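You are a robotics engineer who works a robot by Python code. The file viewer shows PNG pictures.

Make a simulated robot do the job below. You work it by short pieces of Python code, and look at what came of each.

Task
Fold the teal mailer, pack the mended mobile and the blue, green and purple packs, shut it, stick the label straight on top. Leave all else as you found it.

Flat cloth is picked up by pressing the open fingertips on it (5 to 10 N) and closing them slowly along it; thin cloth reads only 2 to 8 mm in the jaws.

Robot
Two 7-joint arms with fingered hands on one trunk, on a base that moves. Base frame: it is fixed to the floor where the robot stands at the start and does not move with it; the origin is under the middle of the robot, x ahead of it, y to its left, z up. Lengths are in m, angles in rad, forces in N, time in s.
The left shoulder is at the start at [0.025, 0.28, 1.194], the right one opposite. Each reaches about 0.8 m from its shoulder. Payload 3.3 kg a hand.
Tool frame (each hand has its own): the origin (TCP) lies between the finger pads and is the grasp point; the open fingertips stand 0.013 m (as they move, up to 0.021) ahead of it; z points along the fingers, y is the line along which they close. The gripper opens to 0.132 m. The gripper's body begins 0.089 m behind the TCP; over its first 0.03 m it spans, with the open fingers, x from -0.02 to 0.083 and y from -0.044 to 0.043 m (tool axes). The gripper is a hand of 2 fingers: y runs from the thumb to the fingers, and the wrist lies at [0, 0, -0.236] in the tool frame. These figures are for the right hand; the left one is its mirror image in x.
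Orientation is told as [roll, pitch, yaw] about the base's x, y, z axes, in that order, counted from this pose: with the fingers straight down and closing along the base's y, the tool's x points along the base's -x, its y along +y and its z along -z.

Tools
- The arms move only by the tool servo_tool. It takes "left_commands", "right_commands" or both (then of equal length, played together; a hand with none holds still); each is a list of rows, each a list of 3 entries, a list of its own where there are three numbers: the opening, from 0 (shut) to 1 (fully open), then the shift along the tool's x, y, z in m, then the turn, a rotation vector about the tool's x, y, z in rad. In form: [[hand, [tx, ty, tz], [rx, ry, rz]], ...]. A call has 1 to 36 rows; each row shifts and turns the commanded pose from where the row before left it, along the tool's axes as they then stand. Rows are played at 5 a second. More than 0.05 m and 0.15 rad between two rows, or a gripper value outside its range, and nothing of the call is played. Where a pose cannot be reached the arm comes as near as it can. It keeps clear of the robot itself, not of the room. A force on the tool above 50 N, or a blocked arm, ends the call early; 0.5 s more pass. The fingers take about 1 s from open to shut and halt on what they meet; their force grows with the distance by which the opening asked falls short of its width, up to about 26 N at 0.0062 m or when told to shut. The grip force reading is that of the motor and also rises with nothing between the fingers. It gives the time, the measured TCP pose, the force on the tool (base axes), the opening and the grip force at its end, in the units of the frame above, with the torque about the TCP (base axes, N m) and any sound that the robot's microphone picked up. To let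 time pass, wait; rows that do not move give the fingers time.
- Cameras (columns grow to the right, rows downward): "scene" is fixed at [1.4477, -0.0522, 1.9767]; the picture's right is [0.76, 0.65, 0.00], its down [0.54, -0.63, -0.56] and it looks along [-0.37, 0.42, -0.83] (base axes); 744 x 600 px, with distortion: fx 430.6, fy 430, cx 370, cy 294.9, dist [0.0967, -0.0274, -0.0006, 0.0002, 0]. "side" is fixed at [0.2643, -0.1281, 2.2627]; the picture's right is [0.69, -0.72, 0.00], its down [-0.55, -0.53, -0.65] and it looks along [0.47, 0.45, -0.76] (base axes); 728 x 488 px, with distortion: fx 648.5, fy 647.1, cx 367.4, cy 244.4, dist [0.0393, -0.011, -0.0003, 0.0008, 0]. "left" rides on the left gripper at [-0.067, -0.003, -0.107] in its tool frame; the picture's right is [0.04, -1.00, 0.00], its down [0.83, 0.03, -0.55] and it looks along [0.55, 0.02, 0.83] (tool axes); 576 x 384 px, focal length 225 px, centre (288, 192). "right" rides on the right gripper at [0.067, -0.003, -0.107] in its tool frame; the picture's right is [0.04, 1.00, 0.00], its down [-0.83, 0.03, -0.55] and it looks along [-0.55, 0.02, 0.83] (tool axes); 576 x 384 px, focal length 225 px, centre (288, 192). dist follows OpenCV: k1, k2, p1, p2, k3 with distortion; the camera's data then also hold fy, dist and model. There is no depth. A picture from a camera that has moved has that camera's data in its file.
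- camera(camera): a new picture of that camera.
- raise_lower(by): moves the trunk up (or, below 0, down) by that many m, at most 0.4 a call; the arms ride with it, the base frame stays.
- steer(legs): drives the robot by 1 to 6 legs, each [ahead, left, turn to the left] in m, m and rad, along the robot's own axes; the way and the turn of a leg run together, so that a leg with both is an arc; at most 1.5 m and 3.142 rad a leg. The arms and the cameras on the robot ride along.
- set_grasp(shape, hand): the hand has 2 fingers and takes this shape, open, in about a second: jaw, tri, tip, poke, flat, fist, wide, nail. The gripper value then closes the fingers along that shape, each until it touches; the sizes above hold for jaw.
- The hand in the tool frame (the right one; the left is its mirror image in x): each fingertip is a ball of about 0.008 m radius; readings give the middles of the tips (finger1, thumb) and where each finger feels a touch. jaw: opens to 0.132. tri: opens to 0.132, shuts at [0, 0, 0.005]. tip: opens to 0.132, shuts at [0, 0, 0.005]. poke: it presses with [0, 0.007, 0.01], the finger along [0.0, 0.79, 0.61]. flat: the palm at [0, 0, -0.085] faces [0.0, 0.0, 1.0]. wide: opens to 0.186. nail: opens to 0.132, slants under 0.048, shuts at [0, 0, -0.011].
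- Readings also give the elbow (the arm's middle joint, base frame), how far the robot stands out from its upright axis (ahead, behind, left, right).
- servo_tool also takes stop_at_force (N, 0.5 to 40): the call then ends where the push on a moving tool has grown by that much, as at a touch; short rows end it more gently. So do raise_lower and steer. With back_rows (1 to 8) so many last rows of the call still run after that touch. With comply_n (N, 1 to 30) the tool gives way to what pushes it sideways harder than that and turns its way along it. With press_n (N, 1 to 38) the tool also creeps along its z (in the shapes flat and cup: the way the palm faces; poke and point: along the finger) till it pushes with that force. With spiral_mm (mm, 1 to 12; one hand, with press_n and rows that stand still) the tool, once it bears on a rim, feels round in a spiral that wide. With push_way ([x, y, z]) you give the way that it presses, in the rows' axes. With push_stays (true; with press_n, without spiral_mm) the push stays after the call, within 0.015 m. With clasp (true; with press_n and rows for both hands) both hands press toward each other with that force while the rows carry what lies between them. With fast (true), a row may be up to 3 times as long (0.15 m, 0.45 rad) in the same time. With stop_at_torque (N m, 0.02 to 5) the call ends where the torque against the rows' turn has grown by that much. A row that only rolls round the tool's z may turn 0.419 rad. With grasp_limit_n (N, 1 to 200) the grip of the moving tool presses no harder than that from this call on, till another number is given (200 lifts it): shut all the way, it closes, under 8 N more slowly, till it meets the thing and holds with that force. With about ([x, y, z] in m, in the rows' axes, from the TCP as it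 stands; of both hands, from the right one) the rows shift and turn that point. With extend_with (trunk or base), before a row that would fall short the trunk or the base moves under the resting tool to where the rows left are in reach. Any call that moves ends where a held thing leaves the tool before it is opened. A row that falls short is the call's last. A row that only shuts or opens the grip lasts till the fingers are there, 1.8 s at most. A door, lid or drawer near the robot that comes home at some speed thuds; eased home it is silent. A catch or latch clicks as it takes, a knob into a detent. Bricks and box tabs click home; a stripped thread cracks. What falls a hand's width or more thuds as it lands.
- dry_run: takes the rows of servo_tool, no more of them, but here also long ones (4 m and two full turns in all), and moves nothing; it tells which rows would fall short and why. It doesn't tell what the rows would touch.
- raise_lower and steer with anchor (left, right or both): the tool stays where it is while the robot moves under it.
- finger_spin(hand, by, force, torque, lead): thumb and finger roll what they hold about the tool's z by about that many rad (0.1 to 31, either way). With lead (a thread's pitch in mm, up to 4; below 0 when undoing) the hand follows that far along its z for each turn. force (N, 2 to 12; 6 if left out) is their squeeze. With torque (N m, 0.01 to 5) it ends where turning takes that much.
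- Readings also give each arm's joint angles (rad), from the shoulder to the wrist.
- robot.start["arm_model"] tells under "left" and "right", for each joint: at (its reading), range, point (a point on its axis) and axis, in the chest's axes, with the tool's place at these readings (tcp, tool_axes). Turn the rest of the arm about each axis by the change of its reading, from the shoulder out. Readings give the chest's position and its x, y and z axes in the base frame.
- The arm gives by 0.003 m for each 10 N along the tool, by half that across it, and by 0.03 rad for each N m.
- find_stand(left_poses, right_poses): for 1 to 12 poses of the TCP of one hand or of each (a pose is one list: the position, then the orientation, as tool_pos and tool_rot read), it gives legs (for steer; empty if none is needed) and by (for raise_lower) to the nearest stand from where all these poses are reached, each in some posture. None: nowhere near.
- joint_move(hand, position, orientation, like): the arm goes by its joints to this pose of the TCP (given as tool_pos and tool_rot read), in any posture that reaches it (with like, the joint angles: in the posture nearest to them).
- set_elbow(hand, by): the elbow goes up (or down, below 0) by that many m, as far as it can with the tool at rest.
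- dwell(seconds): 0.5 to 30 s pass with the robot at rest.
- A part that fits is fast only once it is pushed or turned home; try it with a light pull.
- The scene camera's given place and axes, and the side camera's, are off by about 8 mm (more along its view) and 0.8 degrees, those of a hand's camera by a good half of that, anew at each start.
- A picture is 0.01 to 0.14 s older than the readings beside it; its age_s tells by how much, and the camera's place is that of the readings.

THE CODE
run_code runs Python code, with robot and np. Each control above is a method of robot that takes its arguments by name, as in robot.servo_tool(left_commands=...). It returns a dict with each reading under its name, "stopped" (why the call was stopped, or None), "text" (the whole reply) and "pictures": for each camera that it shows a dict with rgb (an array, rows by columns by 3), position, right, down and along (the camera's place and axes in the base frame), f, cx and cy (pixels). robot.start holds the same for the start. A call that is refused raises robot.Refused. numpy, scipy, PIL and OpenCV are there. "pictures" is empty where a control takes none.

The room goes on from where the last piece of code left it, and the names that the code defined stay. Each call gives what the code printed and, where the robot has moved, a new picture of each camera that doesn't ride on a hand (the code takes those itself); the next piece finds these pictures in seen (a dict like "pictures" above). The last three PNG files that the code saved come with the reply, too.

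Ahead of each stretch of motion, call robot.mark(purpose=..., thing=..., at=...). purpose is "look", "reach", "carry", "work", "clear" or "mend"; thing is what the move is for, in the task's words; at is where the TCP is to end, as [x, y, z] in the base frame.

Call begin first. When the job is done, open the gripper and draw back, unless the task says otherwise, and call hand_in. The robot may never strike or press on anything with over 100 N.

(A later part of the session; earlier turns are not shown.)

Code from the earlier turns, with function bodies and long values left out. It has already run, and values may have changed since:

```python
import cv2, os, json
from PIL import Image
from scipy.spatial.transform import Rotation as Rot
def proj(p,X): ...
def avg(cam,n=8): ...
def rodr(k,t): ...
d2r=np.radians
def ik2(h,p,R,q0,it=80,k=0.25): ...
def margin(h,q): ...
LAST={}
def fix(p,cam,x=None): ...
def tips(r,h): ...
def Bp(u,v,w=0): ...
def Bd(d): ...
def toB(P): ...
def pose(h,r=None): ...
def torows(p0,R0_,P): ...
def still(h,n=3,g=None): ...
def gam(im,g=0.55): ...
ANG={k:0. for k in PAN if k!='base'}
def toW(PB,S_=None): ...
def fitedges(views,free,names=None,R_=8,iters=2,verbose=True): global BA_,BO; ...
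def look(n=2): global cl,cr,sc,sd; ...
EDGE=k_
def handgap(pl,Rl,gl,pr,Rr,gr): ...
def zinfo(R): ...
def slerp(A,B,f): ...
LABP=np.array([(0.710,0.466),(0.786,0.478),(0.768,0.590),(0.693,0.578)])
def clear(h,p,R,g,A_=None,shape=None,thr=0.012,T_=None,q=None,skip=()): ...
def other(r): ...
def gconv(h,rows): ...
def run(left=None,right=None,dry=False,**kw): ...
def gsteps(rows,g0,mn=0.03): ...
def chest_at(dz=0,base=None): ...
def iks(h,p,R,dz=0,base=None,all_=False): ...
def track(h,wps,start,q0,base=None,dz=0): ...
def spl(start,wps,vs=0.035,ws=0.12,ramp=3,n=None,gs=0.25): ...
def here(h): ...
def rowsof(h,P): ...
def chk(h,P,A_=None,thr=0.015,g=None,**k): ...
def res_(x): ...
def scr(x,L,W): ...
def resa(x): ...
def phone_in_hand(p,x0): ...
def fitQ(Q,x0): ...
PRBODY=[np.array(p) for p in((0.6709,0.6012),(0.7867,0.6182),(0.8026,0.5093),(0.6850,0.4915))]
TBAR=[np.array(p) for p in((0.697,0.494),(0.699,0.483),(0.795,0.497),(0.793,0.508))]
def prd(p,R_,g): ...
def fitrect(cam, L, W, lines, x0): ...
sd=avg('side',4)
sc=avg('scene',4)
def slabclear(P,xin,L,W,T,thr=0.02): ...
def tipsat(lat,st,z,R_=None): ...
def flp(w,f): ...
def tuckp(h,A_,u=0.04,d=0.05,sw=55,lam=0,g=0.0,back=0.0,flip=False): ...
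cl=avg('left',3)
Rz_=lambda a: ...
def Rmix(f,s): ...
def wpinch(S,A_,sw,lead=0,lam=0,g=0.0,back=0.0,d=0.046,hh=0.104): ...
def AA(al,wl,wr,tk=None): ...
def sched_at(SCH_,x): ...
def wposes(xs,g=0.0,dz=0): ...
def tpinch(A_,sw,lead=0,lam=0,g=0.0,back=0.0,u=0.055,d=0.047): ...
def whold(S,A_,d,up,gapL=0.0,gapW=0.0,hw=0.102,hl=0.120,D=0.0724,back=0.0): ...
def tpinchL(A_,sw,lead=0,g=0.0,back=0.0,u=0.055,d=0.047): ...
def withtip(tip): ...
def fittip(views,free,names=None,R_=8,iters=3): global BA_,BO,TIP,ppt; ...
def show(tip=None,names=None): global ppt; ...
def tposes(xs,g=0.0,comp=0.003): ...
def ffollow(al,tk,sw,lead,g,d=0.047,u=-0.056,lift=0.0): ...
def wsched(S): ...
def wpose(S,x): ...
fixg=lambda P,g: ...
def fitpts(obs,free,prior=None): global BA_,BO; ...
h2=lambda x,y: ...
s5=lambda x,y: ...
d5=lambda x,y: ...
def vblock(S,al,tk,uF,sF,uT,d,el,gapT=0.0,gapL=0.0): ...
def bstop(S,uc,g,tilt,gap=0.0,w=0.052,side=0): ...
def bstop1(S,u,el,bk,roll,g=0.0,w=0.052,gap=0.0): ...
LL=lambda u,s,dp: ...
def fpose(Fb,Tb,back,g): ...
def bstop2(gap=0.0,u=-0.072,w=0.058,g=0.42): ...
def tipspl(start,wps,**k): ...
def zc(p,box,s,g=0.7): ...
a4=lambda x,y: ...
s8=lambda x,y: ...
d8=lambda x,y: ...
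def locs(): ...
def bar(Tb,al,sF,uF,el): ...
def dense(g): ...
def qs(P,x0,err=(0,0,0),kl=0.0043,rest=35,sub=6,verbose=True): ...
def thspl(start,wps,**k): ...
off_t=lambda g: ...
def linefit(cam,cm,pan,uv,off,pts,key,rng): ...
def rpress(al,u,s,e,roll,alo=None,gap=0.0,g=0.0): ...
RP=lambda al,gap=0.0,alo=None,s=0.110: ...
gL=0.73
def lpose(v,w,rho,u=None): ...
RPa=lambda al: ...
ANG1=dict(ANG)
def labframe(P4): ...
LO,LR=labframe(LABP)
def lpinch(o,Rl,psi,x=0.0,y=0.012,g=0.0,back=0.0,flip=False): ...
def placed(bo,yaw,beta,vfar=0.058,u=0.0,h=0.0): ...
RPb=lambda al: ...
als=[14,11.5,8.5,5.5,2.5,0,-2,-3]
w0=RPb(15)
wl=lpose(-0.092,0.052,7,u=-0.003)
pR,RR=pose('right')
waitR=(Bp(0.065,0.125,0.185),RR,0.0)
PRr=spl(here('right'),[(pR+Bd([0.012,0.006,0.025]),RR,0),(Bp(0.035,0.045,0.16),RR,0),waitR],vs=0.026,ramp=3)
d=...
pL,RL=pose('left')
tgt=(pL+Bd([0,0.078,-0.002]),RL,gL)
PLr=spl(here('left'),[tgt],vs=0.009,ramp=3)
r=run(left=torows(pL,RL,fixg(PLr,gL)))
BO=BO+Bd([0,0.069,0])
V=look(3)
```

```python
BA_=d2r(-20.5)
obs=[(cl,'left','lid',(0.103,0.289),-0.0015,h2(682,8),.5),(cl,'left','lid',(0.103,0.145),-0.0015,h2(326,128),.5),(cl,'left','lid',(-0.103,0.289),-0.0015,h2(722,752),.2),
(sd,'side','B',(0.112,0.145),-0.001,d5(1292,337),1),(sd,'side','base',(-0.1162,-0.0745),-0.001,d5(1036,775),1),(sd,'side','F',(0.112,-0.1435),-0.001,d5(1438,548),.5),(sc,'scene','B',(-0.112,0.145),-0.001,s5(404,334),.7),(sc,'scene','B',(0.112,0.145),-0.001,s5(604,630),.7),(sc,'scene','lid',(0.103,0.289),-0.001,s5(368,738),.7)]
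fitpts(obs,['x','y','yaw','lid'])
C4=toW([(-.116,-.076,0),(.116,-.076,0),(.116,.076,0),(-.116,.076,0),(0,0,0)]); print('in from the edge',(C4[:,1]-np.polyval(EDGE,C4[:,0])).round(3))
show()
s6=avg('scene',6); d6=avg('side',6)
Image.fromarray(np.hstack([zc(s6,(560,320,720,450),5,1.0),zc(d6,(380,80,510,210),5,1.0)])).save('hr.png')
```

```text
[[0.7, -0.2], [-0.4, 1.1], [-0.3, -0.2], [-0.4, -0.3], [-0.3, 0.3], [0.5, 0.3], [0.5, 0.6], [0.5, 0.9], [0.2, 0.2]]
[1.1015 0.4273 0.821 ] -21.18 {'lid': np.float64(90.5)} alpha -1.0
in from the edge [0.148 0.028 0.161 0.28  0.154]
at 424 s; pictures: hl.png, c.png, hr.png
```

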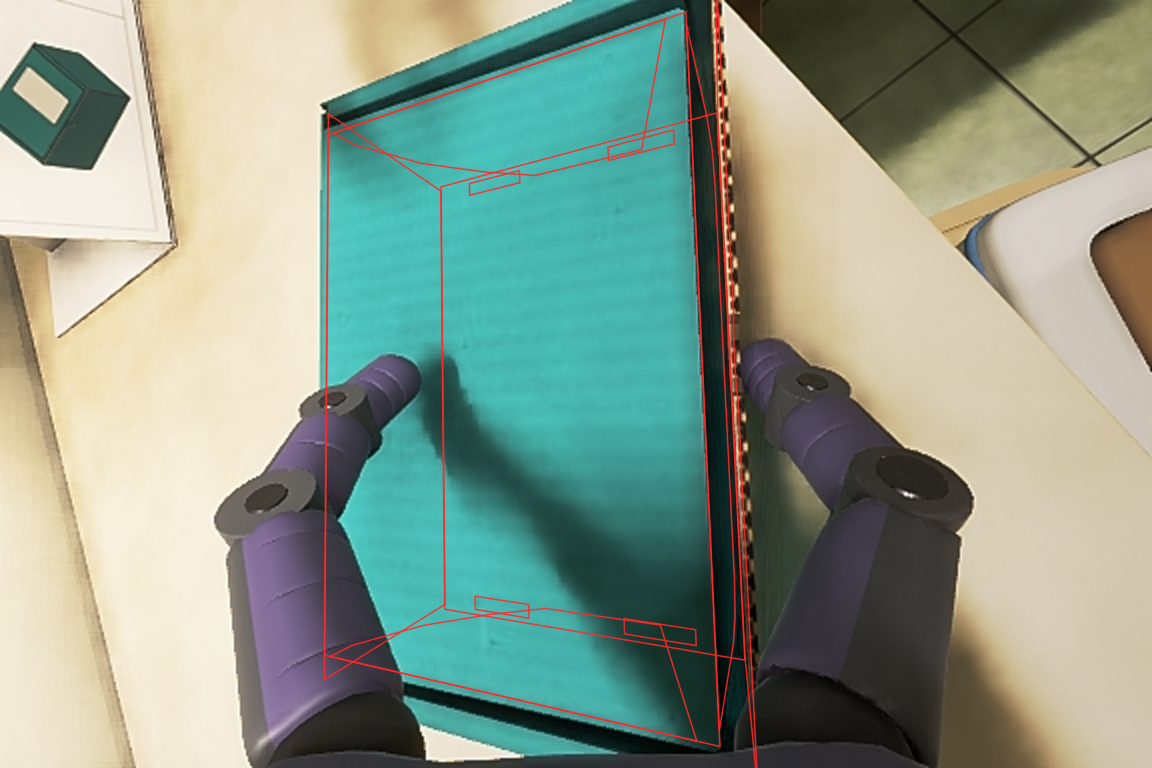

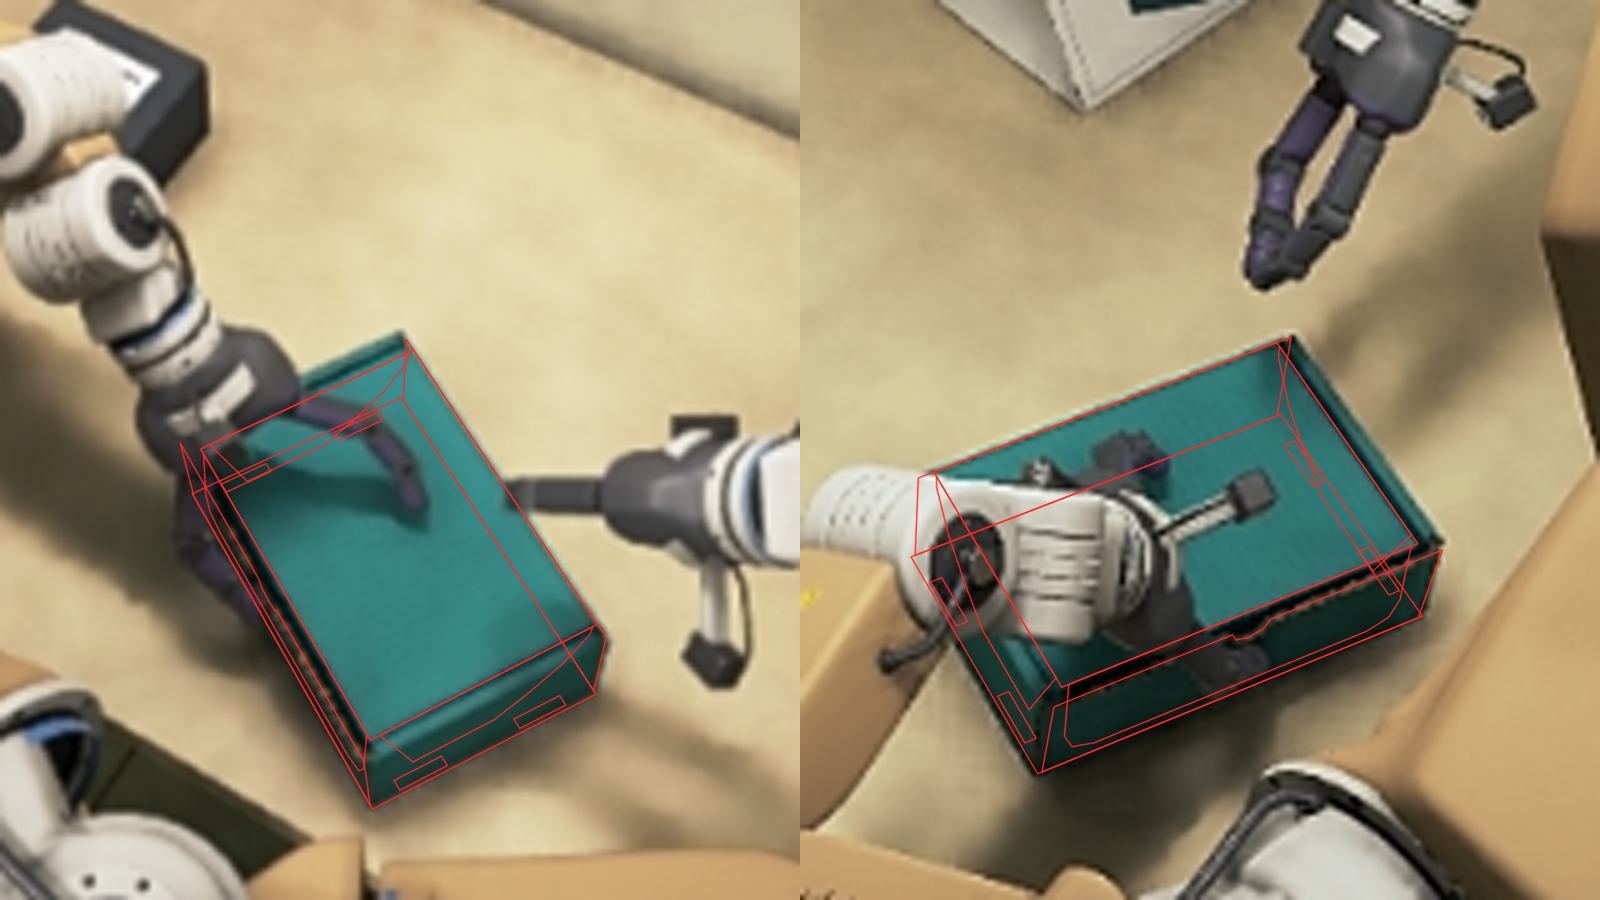

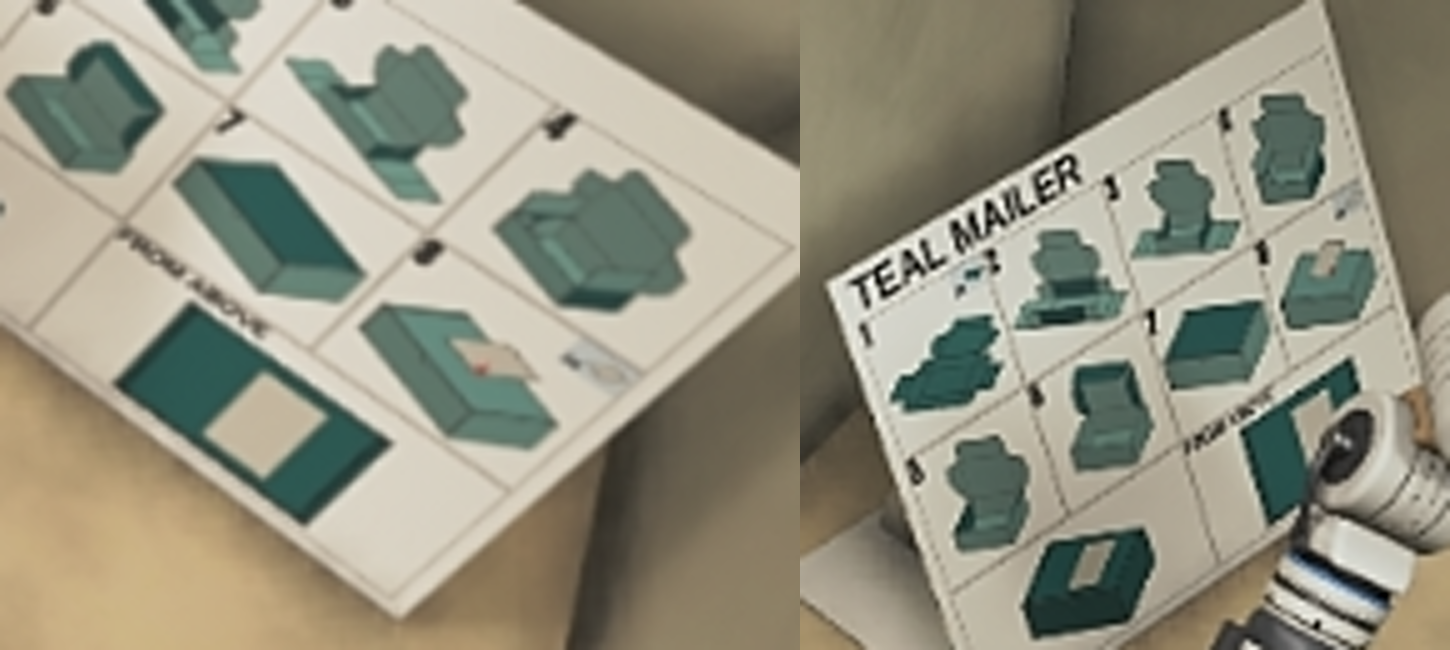

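```python
Hm=cv2.getPerspectiveTransform(np.float32([(193,302),(392,440),(305,525),(115,383)]),np.float32([(-.1162,.076),(.1162,.076),(.1162,-.076),(-.1162,-.076)]))
print(cv2.perspectiveTransform(np.float32([[(261,372),(327,418),(268,480),(202,432)]]),Hm).round(3))
ANG1=dict(ANG); PSI=26
wp=lpinch(LO,LR,PSI,y=0.009,g=0.22); print(wp[0].round(4),iks('left',wp[0],wp[1]))
pL,RL=pose('left')
Rv_=rodr(np.cross([0,0,1.],wp[1][:,2]),d2r(8))@wp[1]
view=(wp[0]-wp[1][:,2]*0.060+np.array([0,0,0.028]),Rv_,0.25); print('view z',Rv_[:,2].round(2))
WL=[(pL+Bd([-0.015,-0.016,0.022]),slerp(RL,Rv_,0.04),0.70),(np.array([0.94,0.405,0.965]),slerp(RL,Rv_,0.42),0.5),(np.array([0.80,0.395,0.945]),slerp(RL,Rv_,0.85),0.3),view]
PL=spl(here('left'),WL,vs=0.036,ws=0.125); print(len(PL)); chk('left',PL,ANG,thr=0.012)
q=track('left',WL,pose('left'),LAST['left_joint angles'])
print(clear('left',*view,ANG,thr=0.04,q=q))
q2=track('left',[wp],view[:2],q); print(clear('left',*wp,ANG,thr=0.04,q=q2))
rowsL=gsteps(rowsof('left',PL),gL); d=robot.dry_run(left_commands=gconv('left',rowsL)); print(d['text'])
```

```text
[[[-0.017  0.051]
  [ 0.06   0.052]
  [ 0.062 -0.058]
  [-0.017 -0.059]]]
[0.7451 0.4761 0.896 ] ('m0.72', [-0.26, 0.64, -0.79, 1.69, 0.75, 0.26, 0.52])
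view z [ 0.29  0.95 -0.14]
14
0 [-0.012 -0.043  0.085] {'ttip-F': 4, 't0-F': 5, 't1-F': 9}
1 [-0.024 -0.054  0.1  ] {'ttip-F': 12}
maxerr 0.0 minmargin 0.05 end [-0.45, 0.87, -0.85, 2.05, 0.86, 0.07, 0.44] maxstep 0.6
{'ttip-printer': 35, 'ttip-label': 39}
maxerr 0.0 minmargin 0.54 end [-0.27, 0.64, -0.78, 1.7, 0.73, 0.26, 0.52] maxstep 0.1
{'t0-table': 39, 't1-table': 26, 't2-table': 21, 'palm-table': 30, 'wrist-table': 19, 'fore-table': 33, 'ftip-printer': 11, 'f0-printer': 14, 'f1-printer': 19, 'f2-printer': 40, 'ttip-printer': -9, 't0-printer': -9, 't1-printer': -6, 't2-printer': 19, 'ttip-label': -9}
every row is in reach
left fingertips at the last pose, as now bent (base frame): [[0.732, 0.43, 0.978], [0.727, 0.415, 0.867]]
at 424 s; pictures: scene, side
```

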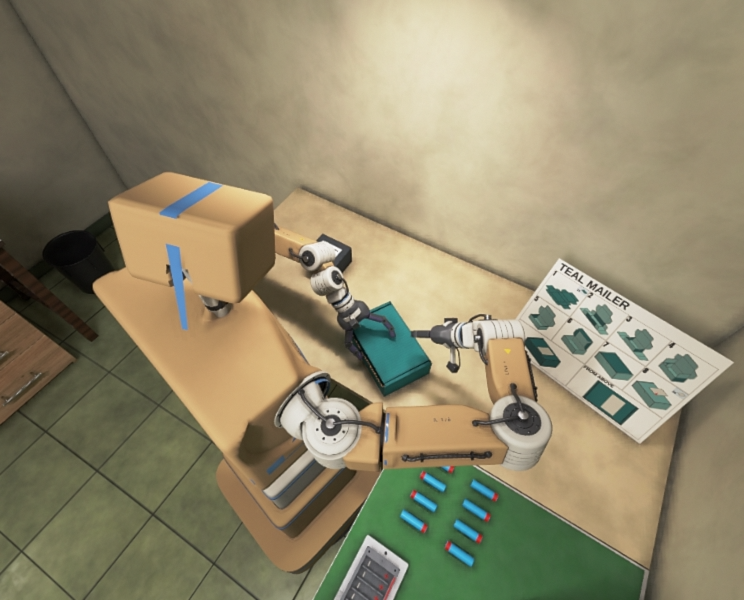

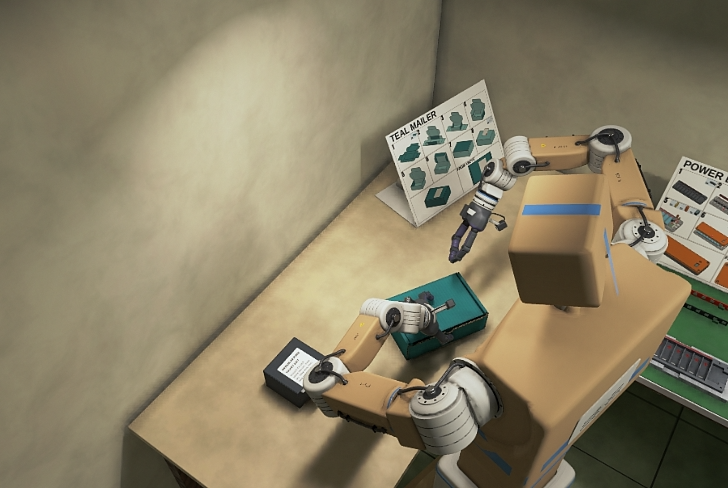

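```python
def wsd(w): return np.linalg.norm(w[0]-w[1][:,2]*0.236-np.array([0.703,0.111,1.192]))
Rv_=rodr(np.cross([0,0,1.],wp[1][:,2]),d2r(3))@wp[1]
view=(wp[0]-wp[1][:,2]*0.048+np.array([0,0,0.020]),Rv_,0.25)
WL=[(pL+Bd([-0.016,-0.015,0.020]),slerp(RL,Rv_,0.04),0.70),(np.array([0.935,0.425,0.935]),slerp(RL,Rv_,0.42),0.45),(np.array([0.82,0.425,0.915]),slerp(RL,Rv_,0.80),0.28),view]
PL=spl(here('left'),WL,vs=0.036,ws=0.125); print(len(PL),[round(wsd(w),2) for w in PL]); chk('left',PL,ANG,thr=0.014)
print([prd(*w) for w in PL[-6:]])
q=track('left',WL,pose('left'),LAST['left_joint angles'])
qq=np.array(LAST['left_joint angles']); pc_,Rc_=chest_at(0,None)
for w in PL:
    qq,e=ik2('left',Rc_.T@(w[0]-pc_),Rc_.T@w[1],qq,it=30); print(qq.round(2),round(margin('left',qq),2))
```

```text
14 [np.float64(0.36), np.float64(0.33), np.float64(0.3), np.float64(0.28), np.float64(0.26), np.float64(0.24), np.float64(0.22), np.float64(0.22), np.float64(0.23), np.float64(0.24), np.float64(0.25), np.float64(0.26), np.float64(0.28), np.float64(0.28)]
0 [-0.012 -0.043  0.085] {'ttip-F': 4, 't0-F': 5, 't1-F': 9, 'ttip-tuck': 12, 't0-tuck': 14}
1 [-0.026 -0.053  0.097] {'ttip-F': 11, 't0-F': 14}
2 [-0.055 -0.057  0.105] {'ttip-F': 10}
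3 [-0.087 -0.057  0.11 ] {'ttip-F': 5, 't0-F': 11, 'ttip-lid': 13, 'ttip-tuck': 13}
4 [-0.121 -0.056  0.113] {'ttip-F': 3, 't0-F': 9, 'ttip-lid': 12, 'ttip-tuck': 14, 'ttip-eFL': 5, 't0-eFL': 11, 'ttip-oL': 5, 't0-oL': 11, 'ttip-sL': 7, 't0-sL': 13, 'ttip-iL': 9}
[('ttip', 87, 'ftip', 94, 94), ('ttip', 66, 'ftip', 80, 76), ('ttip', 47, 'ttip', 75, 64), ('ttip', 37, 'ttip', 65, 54), ('ttip', 30, 'ttip', 58, 48), ('ttip', 27, 'ttip', 55, 45)]
maxerr 0.0 minmargin 0.21 end [-0.34, 0.82, -0.95, 1.9, 0.94, 0.17, 0.51] maxstep 0.36
[ 1.    0.3  -1.42  1.78 -0.82 -0.45  2.21] 0.65
[ 1.02  0.36 -1.44  1.91 -0.81 -0.52  2.27] 0.6
[ 1.    0.46 -1.47  2.05 -0.75 -0.67  2.23] 0.46
[ 0.95  0.56 -1.47  2.15 -0.63 -0.79  2.1 ] 0.36
[ 0.86  0.68 -1.47  2.23 -0.41 -0.88  1.84] 0.29
[ 0.68  0.78 -1.47  2.28 -0.02 -0.92  1.41] 0.23
[ 0.46  0.82 -1.46  2.31  0.44 -0.86  0.91] 0.21
[ 0.27  0.82 -1.43  2.29  0.7  -0.7   0.61] 0.23
[ 0.12  0.83 -1.37  2.23  0.82 -0.51  0.47] 0.28
[-0.02  0.83 -1.29  2.16  0.88 -0.31  0.41] 0.35
[-0.15  0.84 -1.19  2.08  0.91 -0.13  0.41] 0.43
[-0.26  0.83 -1.06  2.    0.92  0.03  0.45] 0.51
[-0.33  0.82 -0.95  1.94  0.9   0.13  0.48] 0.56
[-0.38  0.79 -0.87  1.91  0.88  0.19  0.49] 0.59
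at 424 s; pictures: none, as the robot has not moved
```

```python
def Rhp(hd,pt,roll):
    z=np.array([np.cos(d2r(hd))*np.cos(d2r(pt)),np.sin(d2r(hd))*np.cos(d2r(pt)),-np.sin(d2r(pt))]); y=np.array([0,0,1.])-z[2]*z; y/=np.linalg.norm(y)
    return np.c_[np.cross(y,z),y,z]@rodr(np.array([0,0,1.]),d2r(roll))
zc_=RL[:,2]; hd0,pt0=np.degrees(np.arctan2(zc_[1],zc_[0])),np.degrees(np.arcsin(-zc_[2])); ro0=np.degrees(Rot.from_matrix(Rhp(hd0,pt0,0).T@RL).as_rotvec()[2]); print(hd0,pt0,ro0)
WL=[(pL+Bd([-0.018,-0.018,0.020]),Rhp(hd0,pt0-5,ro0*0.97),0.70),(np.array([0.935,0.412,0.935]),Rhp(20,20,ro0*0.6),0.45),(np.array([0.815,0.420,0.918]),Rhp(52,6,ro0*0.18),0.28),view]
PL=spl(here('left'),WL,vs=0.036,ws=0.125); print(len(PL),[round(float(wsd(w)),2) for w in PL]); chk('left',PL,ANG,thr=0.012)
qq=np.array(LAST['left_joint angles']); mm=[]
for w in PL:
    qq,e=ik2('left',Rc_.T@(w[0]-pc_),Rc_.T@w[1],qq,it=30); mm.append(round(float(margin('left',qq)),2))
print(mm,qq.round(2),[prd(*w) for w in PL[-5:]])
rowsL=gsteps(rowsof('left',PL),gL); d=robot.dry_run(left_commands=gconv('left',rowsL)); print(d['text'].split('\n')[0])
```

```text
4.658025966899063 47.77951009832169 -57.55862521601614
16 [0.36, 0.34, 0.31, 0.29, 0.29, 0.29, 0.28, 0.27, 0.27, 0.27, 0.27, 0.28, 0.28, 0.28, 0.28, 0.28]
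0 [-0.013 -0.044  0.084] {'ttip-F': 5, 't0-F': 6, 't1-F': 9}
4 [-0.117 -0.069  0.113] {'ttip-F': 10}
[0.68, 0.63, 0.51, 0.45, 0.44, 0.47, 0.44, 0.43, 0.44, 0.47, 0.53, 0.57, 0.57, 0.56, 0.56, 0.59] [-0.38  0.8  -0.87  1.91  0.88  0.19  0.49] [('ttip', 55, 'ttip', 81, 70), ('ttip', 44, 'ttip', 73, 62), ('ttip', 36, 'ttip', 64, 53), ('ttip', 30, 'ttip', 58, 47), ('ttip', 27, 'ttip', 55, 45)]
every row is in reach
at 424 s; pictures: scene, side
```

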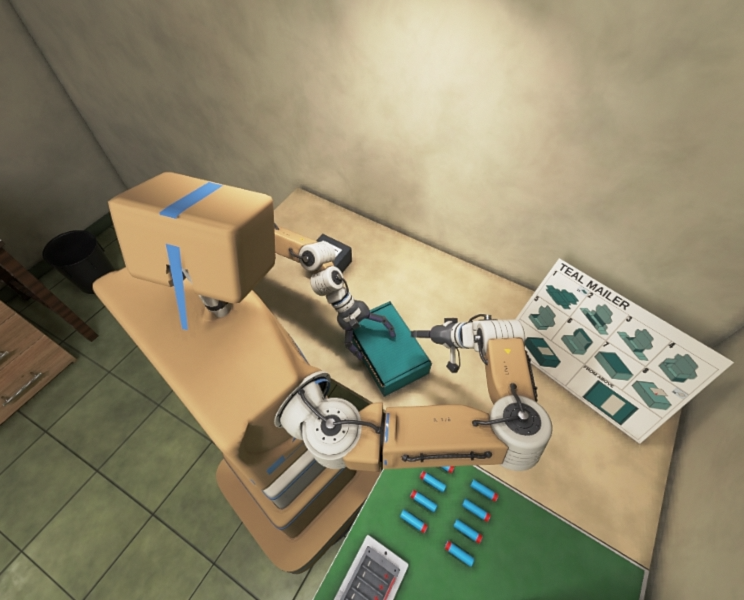

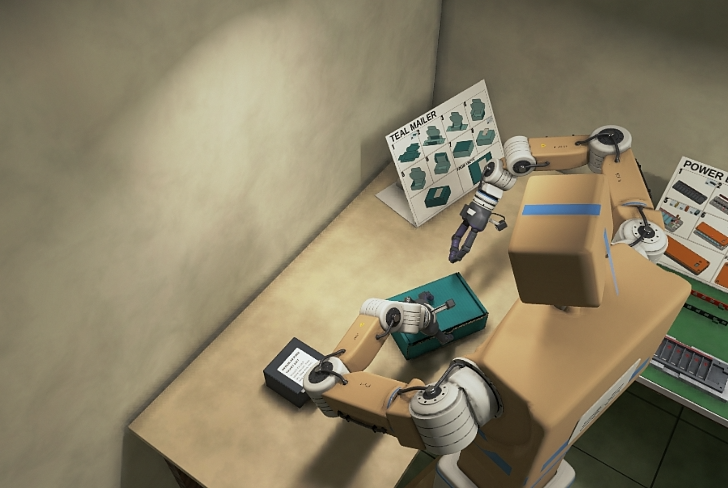

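```python
robot.mark(purpose='reach',thing='label',at=wp[0].tolist())
r=run(left=rowsL); print(other(r),r['left_elbow'])
V=look(4)
def ovl(p,cam,polys,box=None,s=2,g=1.0):
    p=fix(p,cam); Hh,Ww=p['rgb'].shape[:2]; box=box or (0,0,Ww,Hh)
    im=np.ascontiguousarray(gam(cv2.resize(p['rgb'][box[1]:box[3],box[0]:box[2]],None,fx=s,fy=s,interpolation=cv2.INTER_CUBIC),g))
    for P,col in polys:
        P=np.array(P)
        for i in range(len(P)):
            seg=P[i]+np.linspace(0,1,10)[:,None]*(P[(i+1)%len(P)]-P[i]); ok=((seg-p['position'])@p['along'])>0.02
            if ok.sum()<2: continue
            uv=(proj(p,seg[ok])-box[:2]+.5)*s-.5; cv2.polylines(im,[np.round(uv*8).astype(np.int32)],False,col,1,cv2.LINE_AA,3)
    return im
z3=lambda P,z:np.c_[np.array(P),np.full(len(P),z)]
pol=[(z3(LABP,0.896),(255,0,0)),(z3(TBAR,0.892),(0,160,255))]
Image.fromarray(ovl(cl,'left',pol,(168,40,408,240),5)).save('a.png'); Image.fromarray(zc(cl,(168,40,408,240),5,0.7)).save('b.png')
Image.fromarray(np.hstack([ovl(sc,'scene',pol,(285,225,365,305),8),ovl(sd,'side',pol,(255,330,345,410),8)])).save('c.png')
```

```text
t 427.6 stopped: None {"left joints allow a turn about the tool's z of": [3.491, -2.443]}
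  left tcpB [-0.3457 -0.1334  0.0948] zB [-0.08  1.   -0.05] F_B [-0.8  1.  -0.4] gap 0.0324 gf 0.0 tipsB [[-0.3458, -0.1271, 0.1183], [-0.3458, -0.1292, 0.0699]] q [-0.18, 0.87, -1.23, 1.89, 1.13, 0.12, 0.53]
[] [0.4949, 0.098, 1.0697]
at 428 s; pictures: scene, side, a.png, b.png, c.png
```

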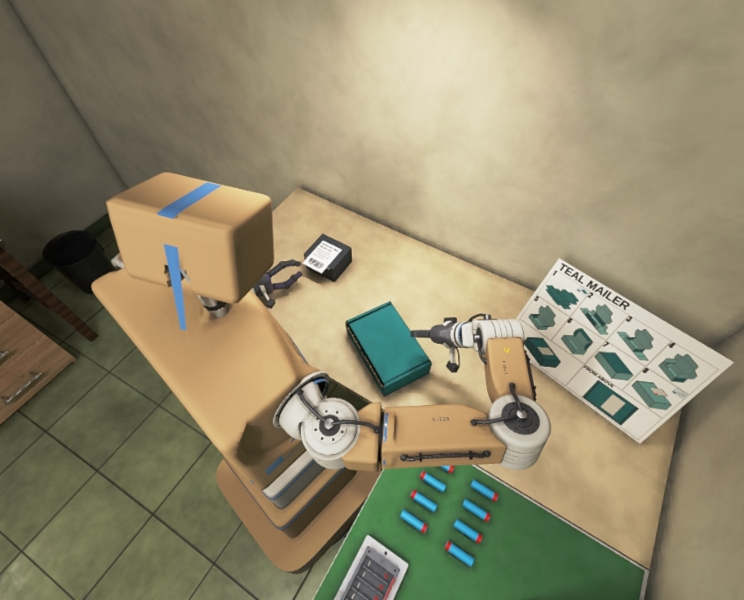

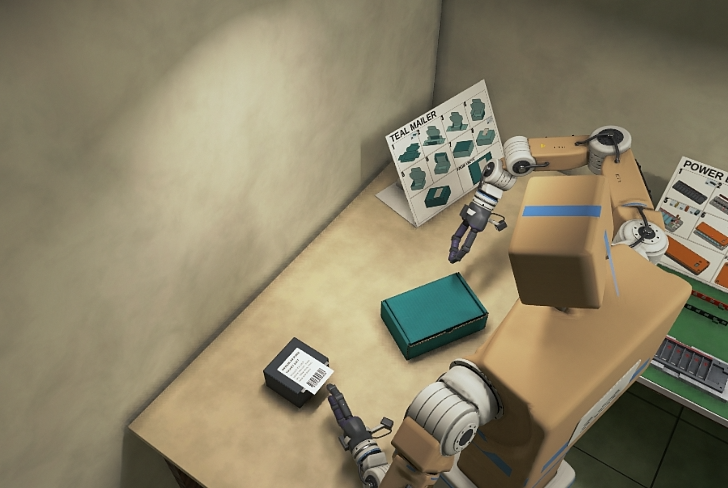

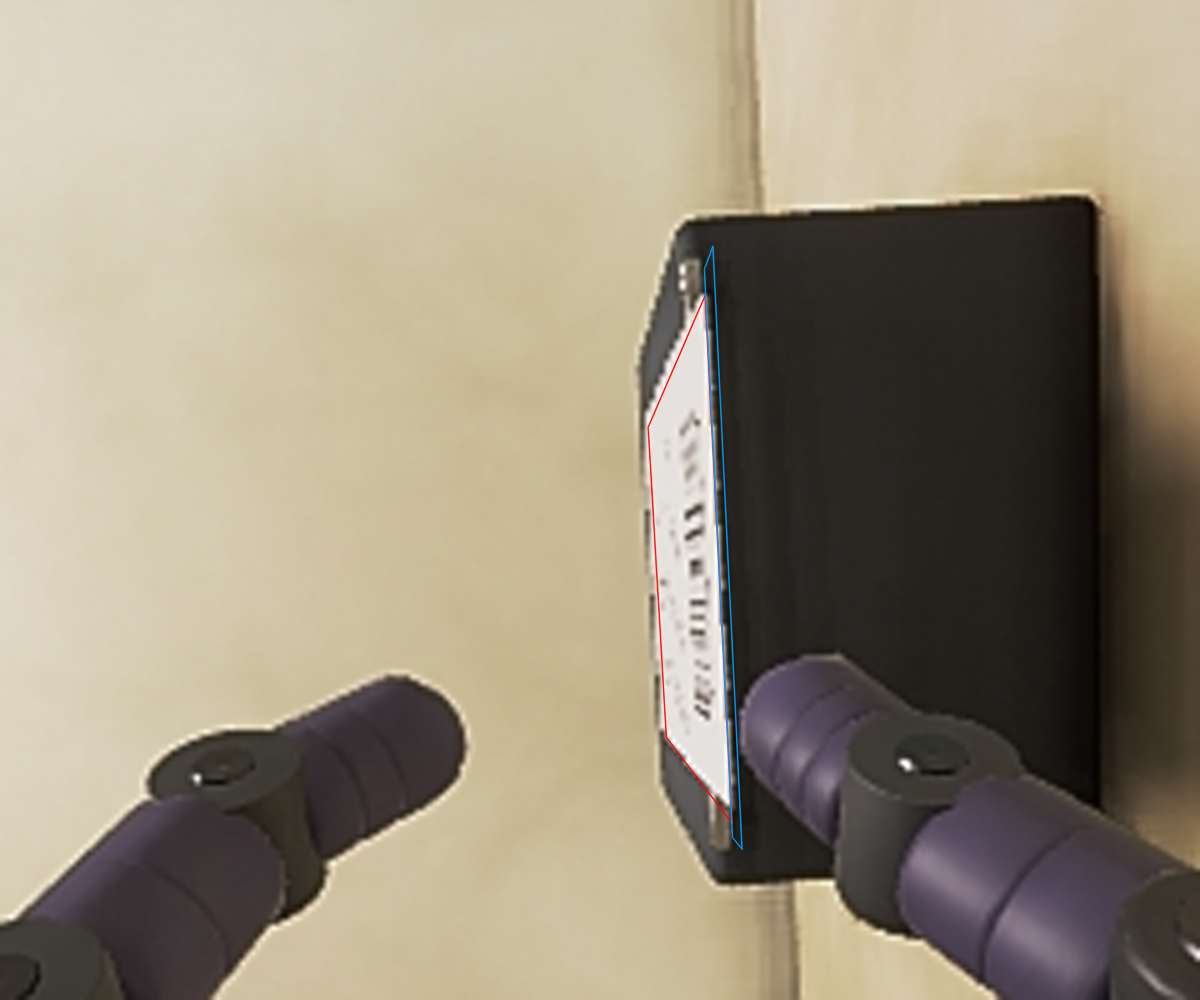

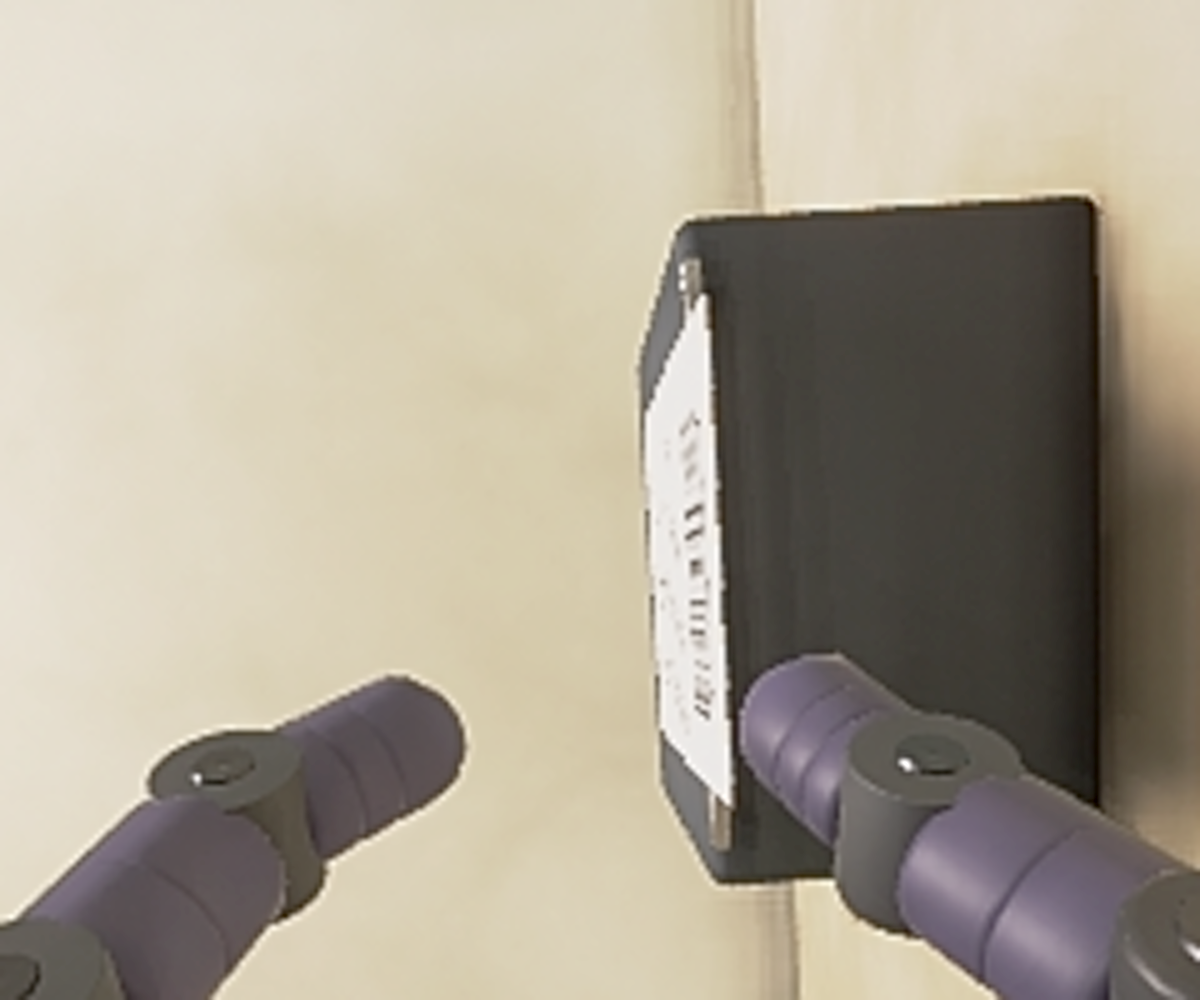

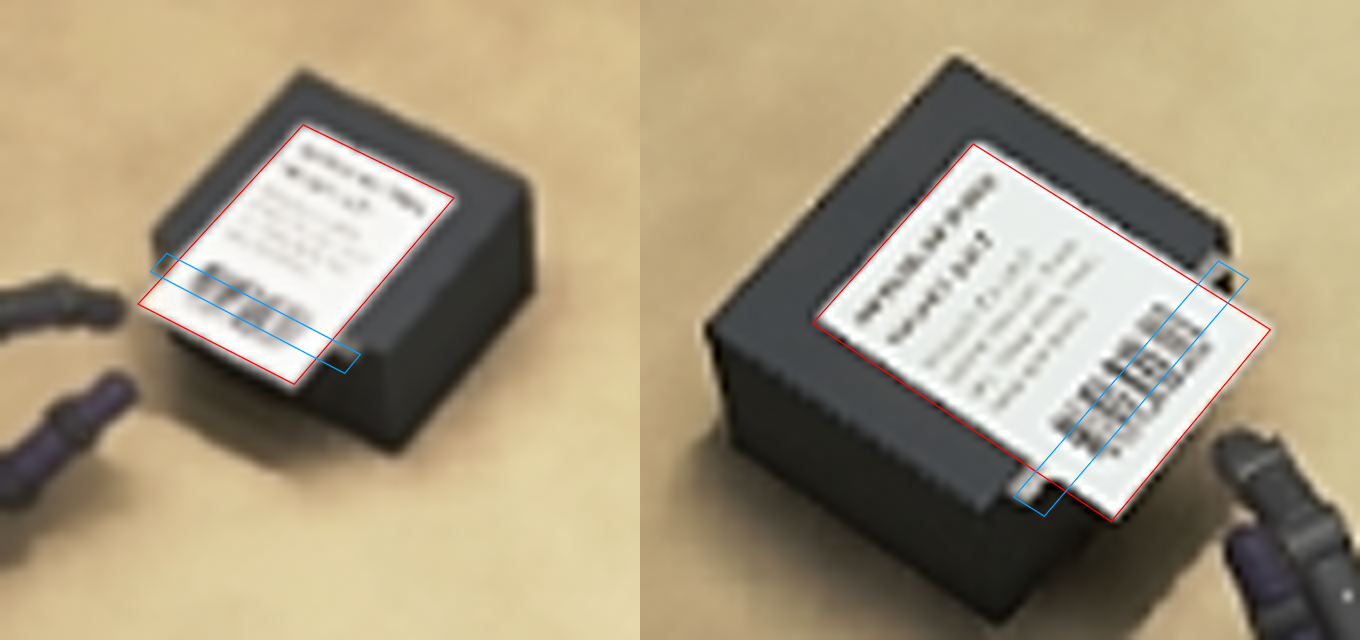

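```python
V=look(3)
show()
print(here('left'),here('right'))
```

```text
(array([0.7309, 0.4278, 0.9158]), array([[-0.9577,  0.0153,  0.2875],
       [ 0.2879,  0.0474,  0.9565],
       [ 0.001 ,  0.9988, -0.0498]]), 0.25) (array([1.1833, 0.4458, 1.0072]), array([[ 0.5479, -0.4908, -0.6774],
       [-0.6843, -0.7288, -0.0255],
       [-0.4812,  0.4775, -0.7352]]), 0.0)
at 428 s; pictures: hl.png, hr.png, c.png
```

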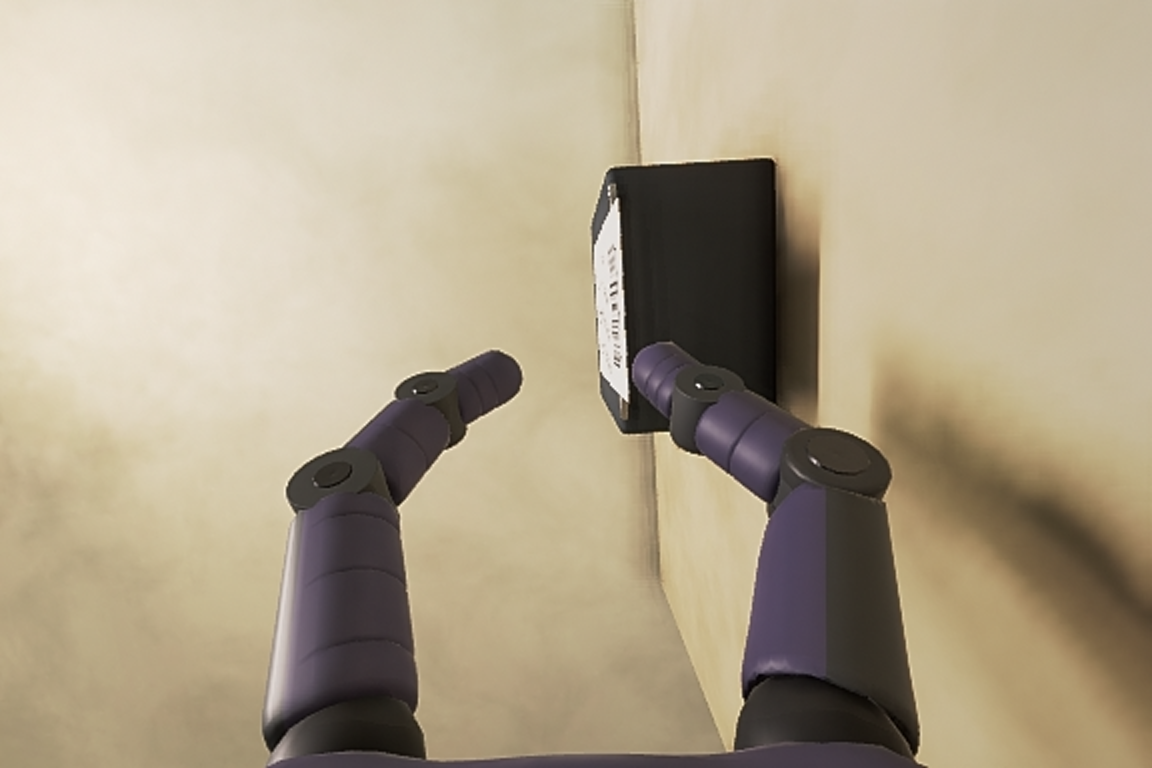

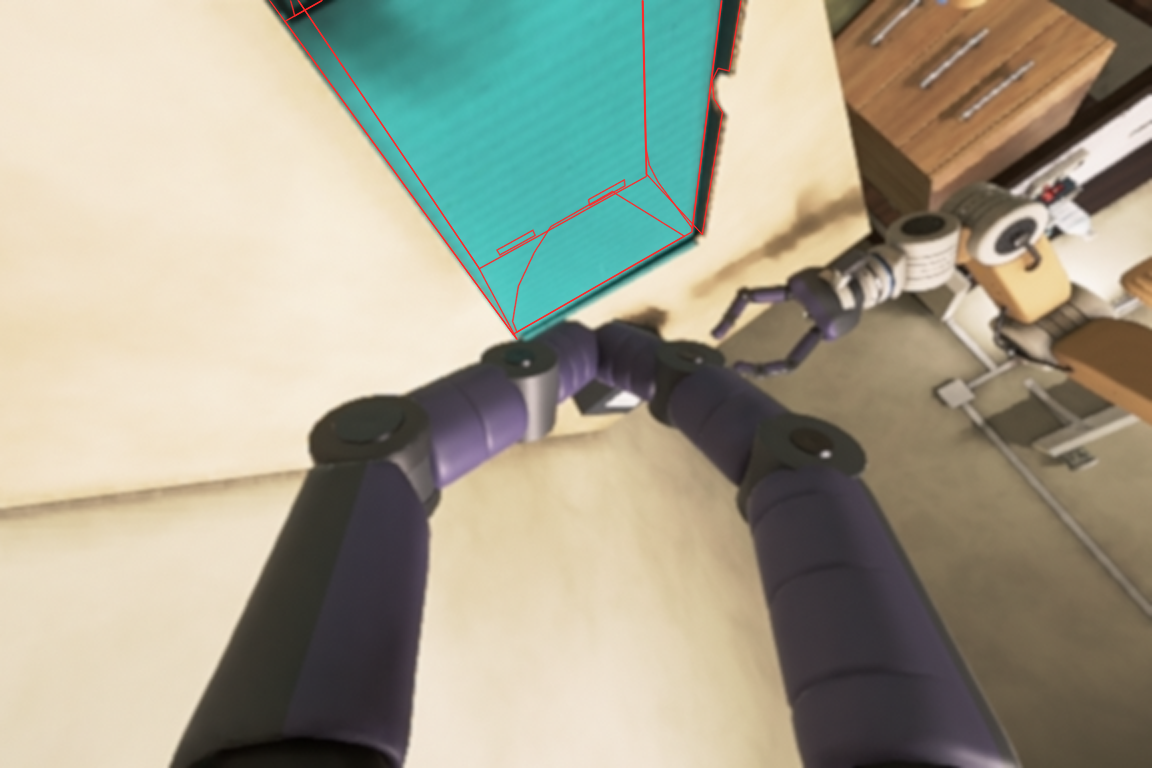

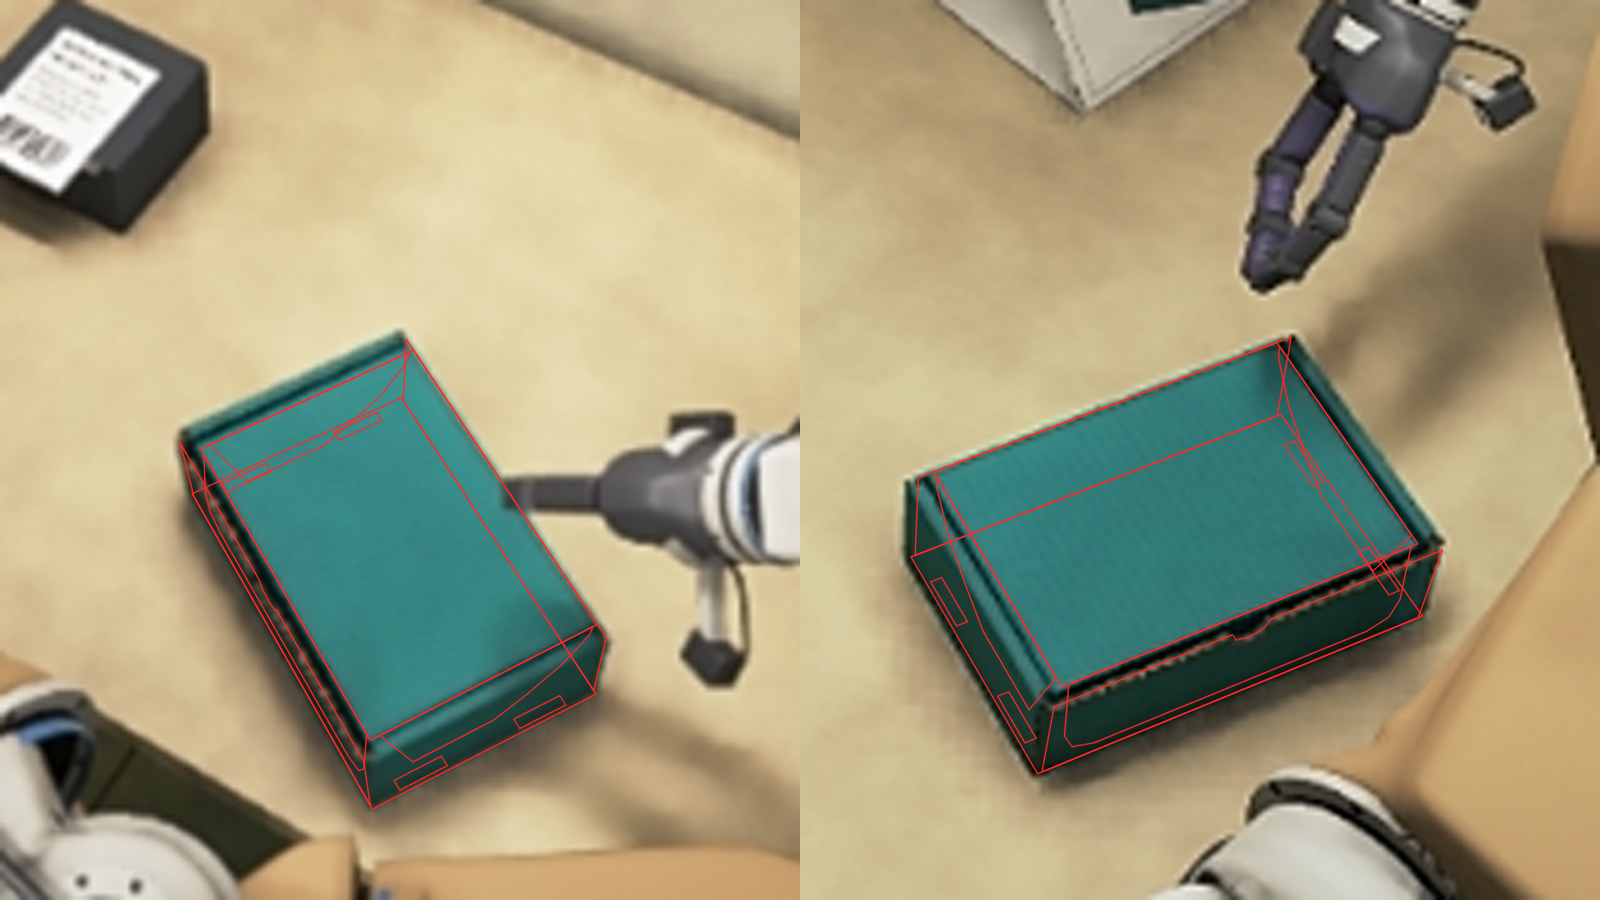

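```python
Lp=np.c_[np.array(LABP)[:,:2],np.full(4,0.896)]
Tb=np.c_[np.array(TBAR)[:,:2],np.full(len(TBAR),0.895)]
Pb=np.c_[np.array(PRBODY)[:,:2],np.full(len(PRBODY),0.895)]
polys=[(Lp,(255,0,0)),(Tb,(0,255,0)),(Pb,(0,128,255))]
a=ovl(cl,'left',polys,(270,70,350,230),6,0.7)
b=zc(cl,(270,70,350,230),6,0.6)
Image.fromarray(np.hstack([a,b])).save('a.png')
print(proj(fix(sc,'scene'),Lp),proj(fix(sd,'side'),Lp))
Image.fromarray(np.hstack([zc(sc,(270,215,370,315),8,0.7),zc(sd,(220,220,320,320),8,0.7)])).save('b.png')
Image.fromarray(sd['rgb']).resize((1456,976),Image.BICUBIC).save('c.png')
print(TBAR,PRBODY,LABP)
```

```text
[[301.753  262.5178]
 [321.2755 272.5363]
 [341.2456 249.2462]
 [322.3832 240.103 ]] [[313.4054 394.695 ]
 [333.3135 370.704 ]
 [296.1604 347.4964]
 [276.0921 369.9239]]
[array([0.697, 0.494]), array([0.699, 0.483]), array([0.795, 0.497]), array([0.793, 0.508])] [array([0.6709, 0.6012]), array([0.7867, 0.6182]), array([0.8026, 0.5093]), array([0.685 , 0.4915])] [[0.71  0.466]
 [0.786 0.478]
 [0.768 0.59 ]
 [0.693 0.578]]
at 428 s; pictures: a.png, b.png, c.png
```

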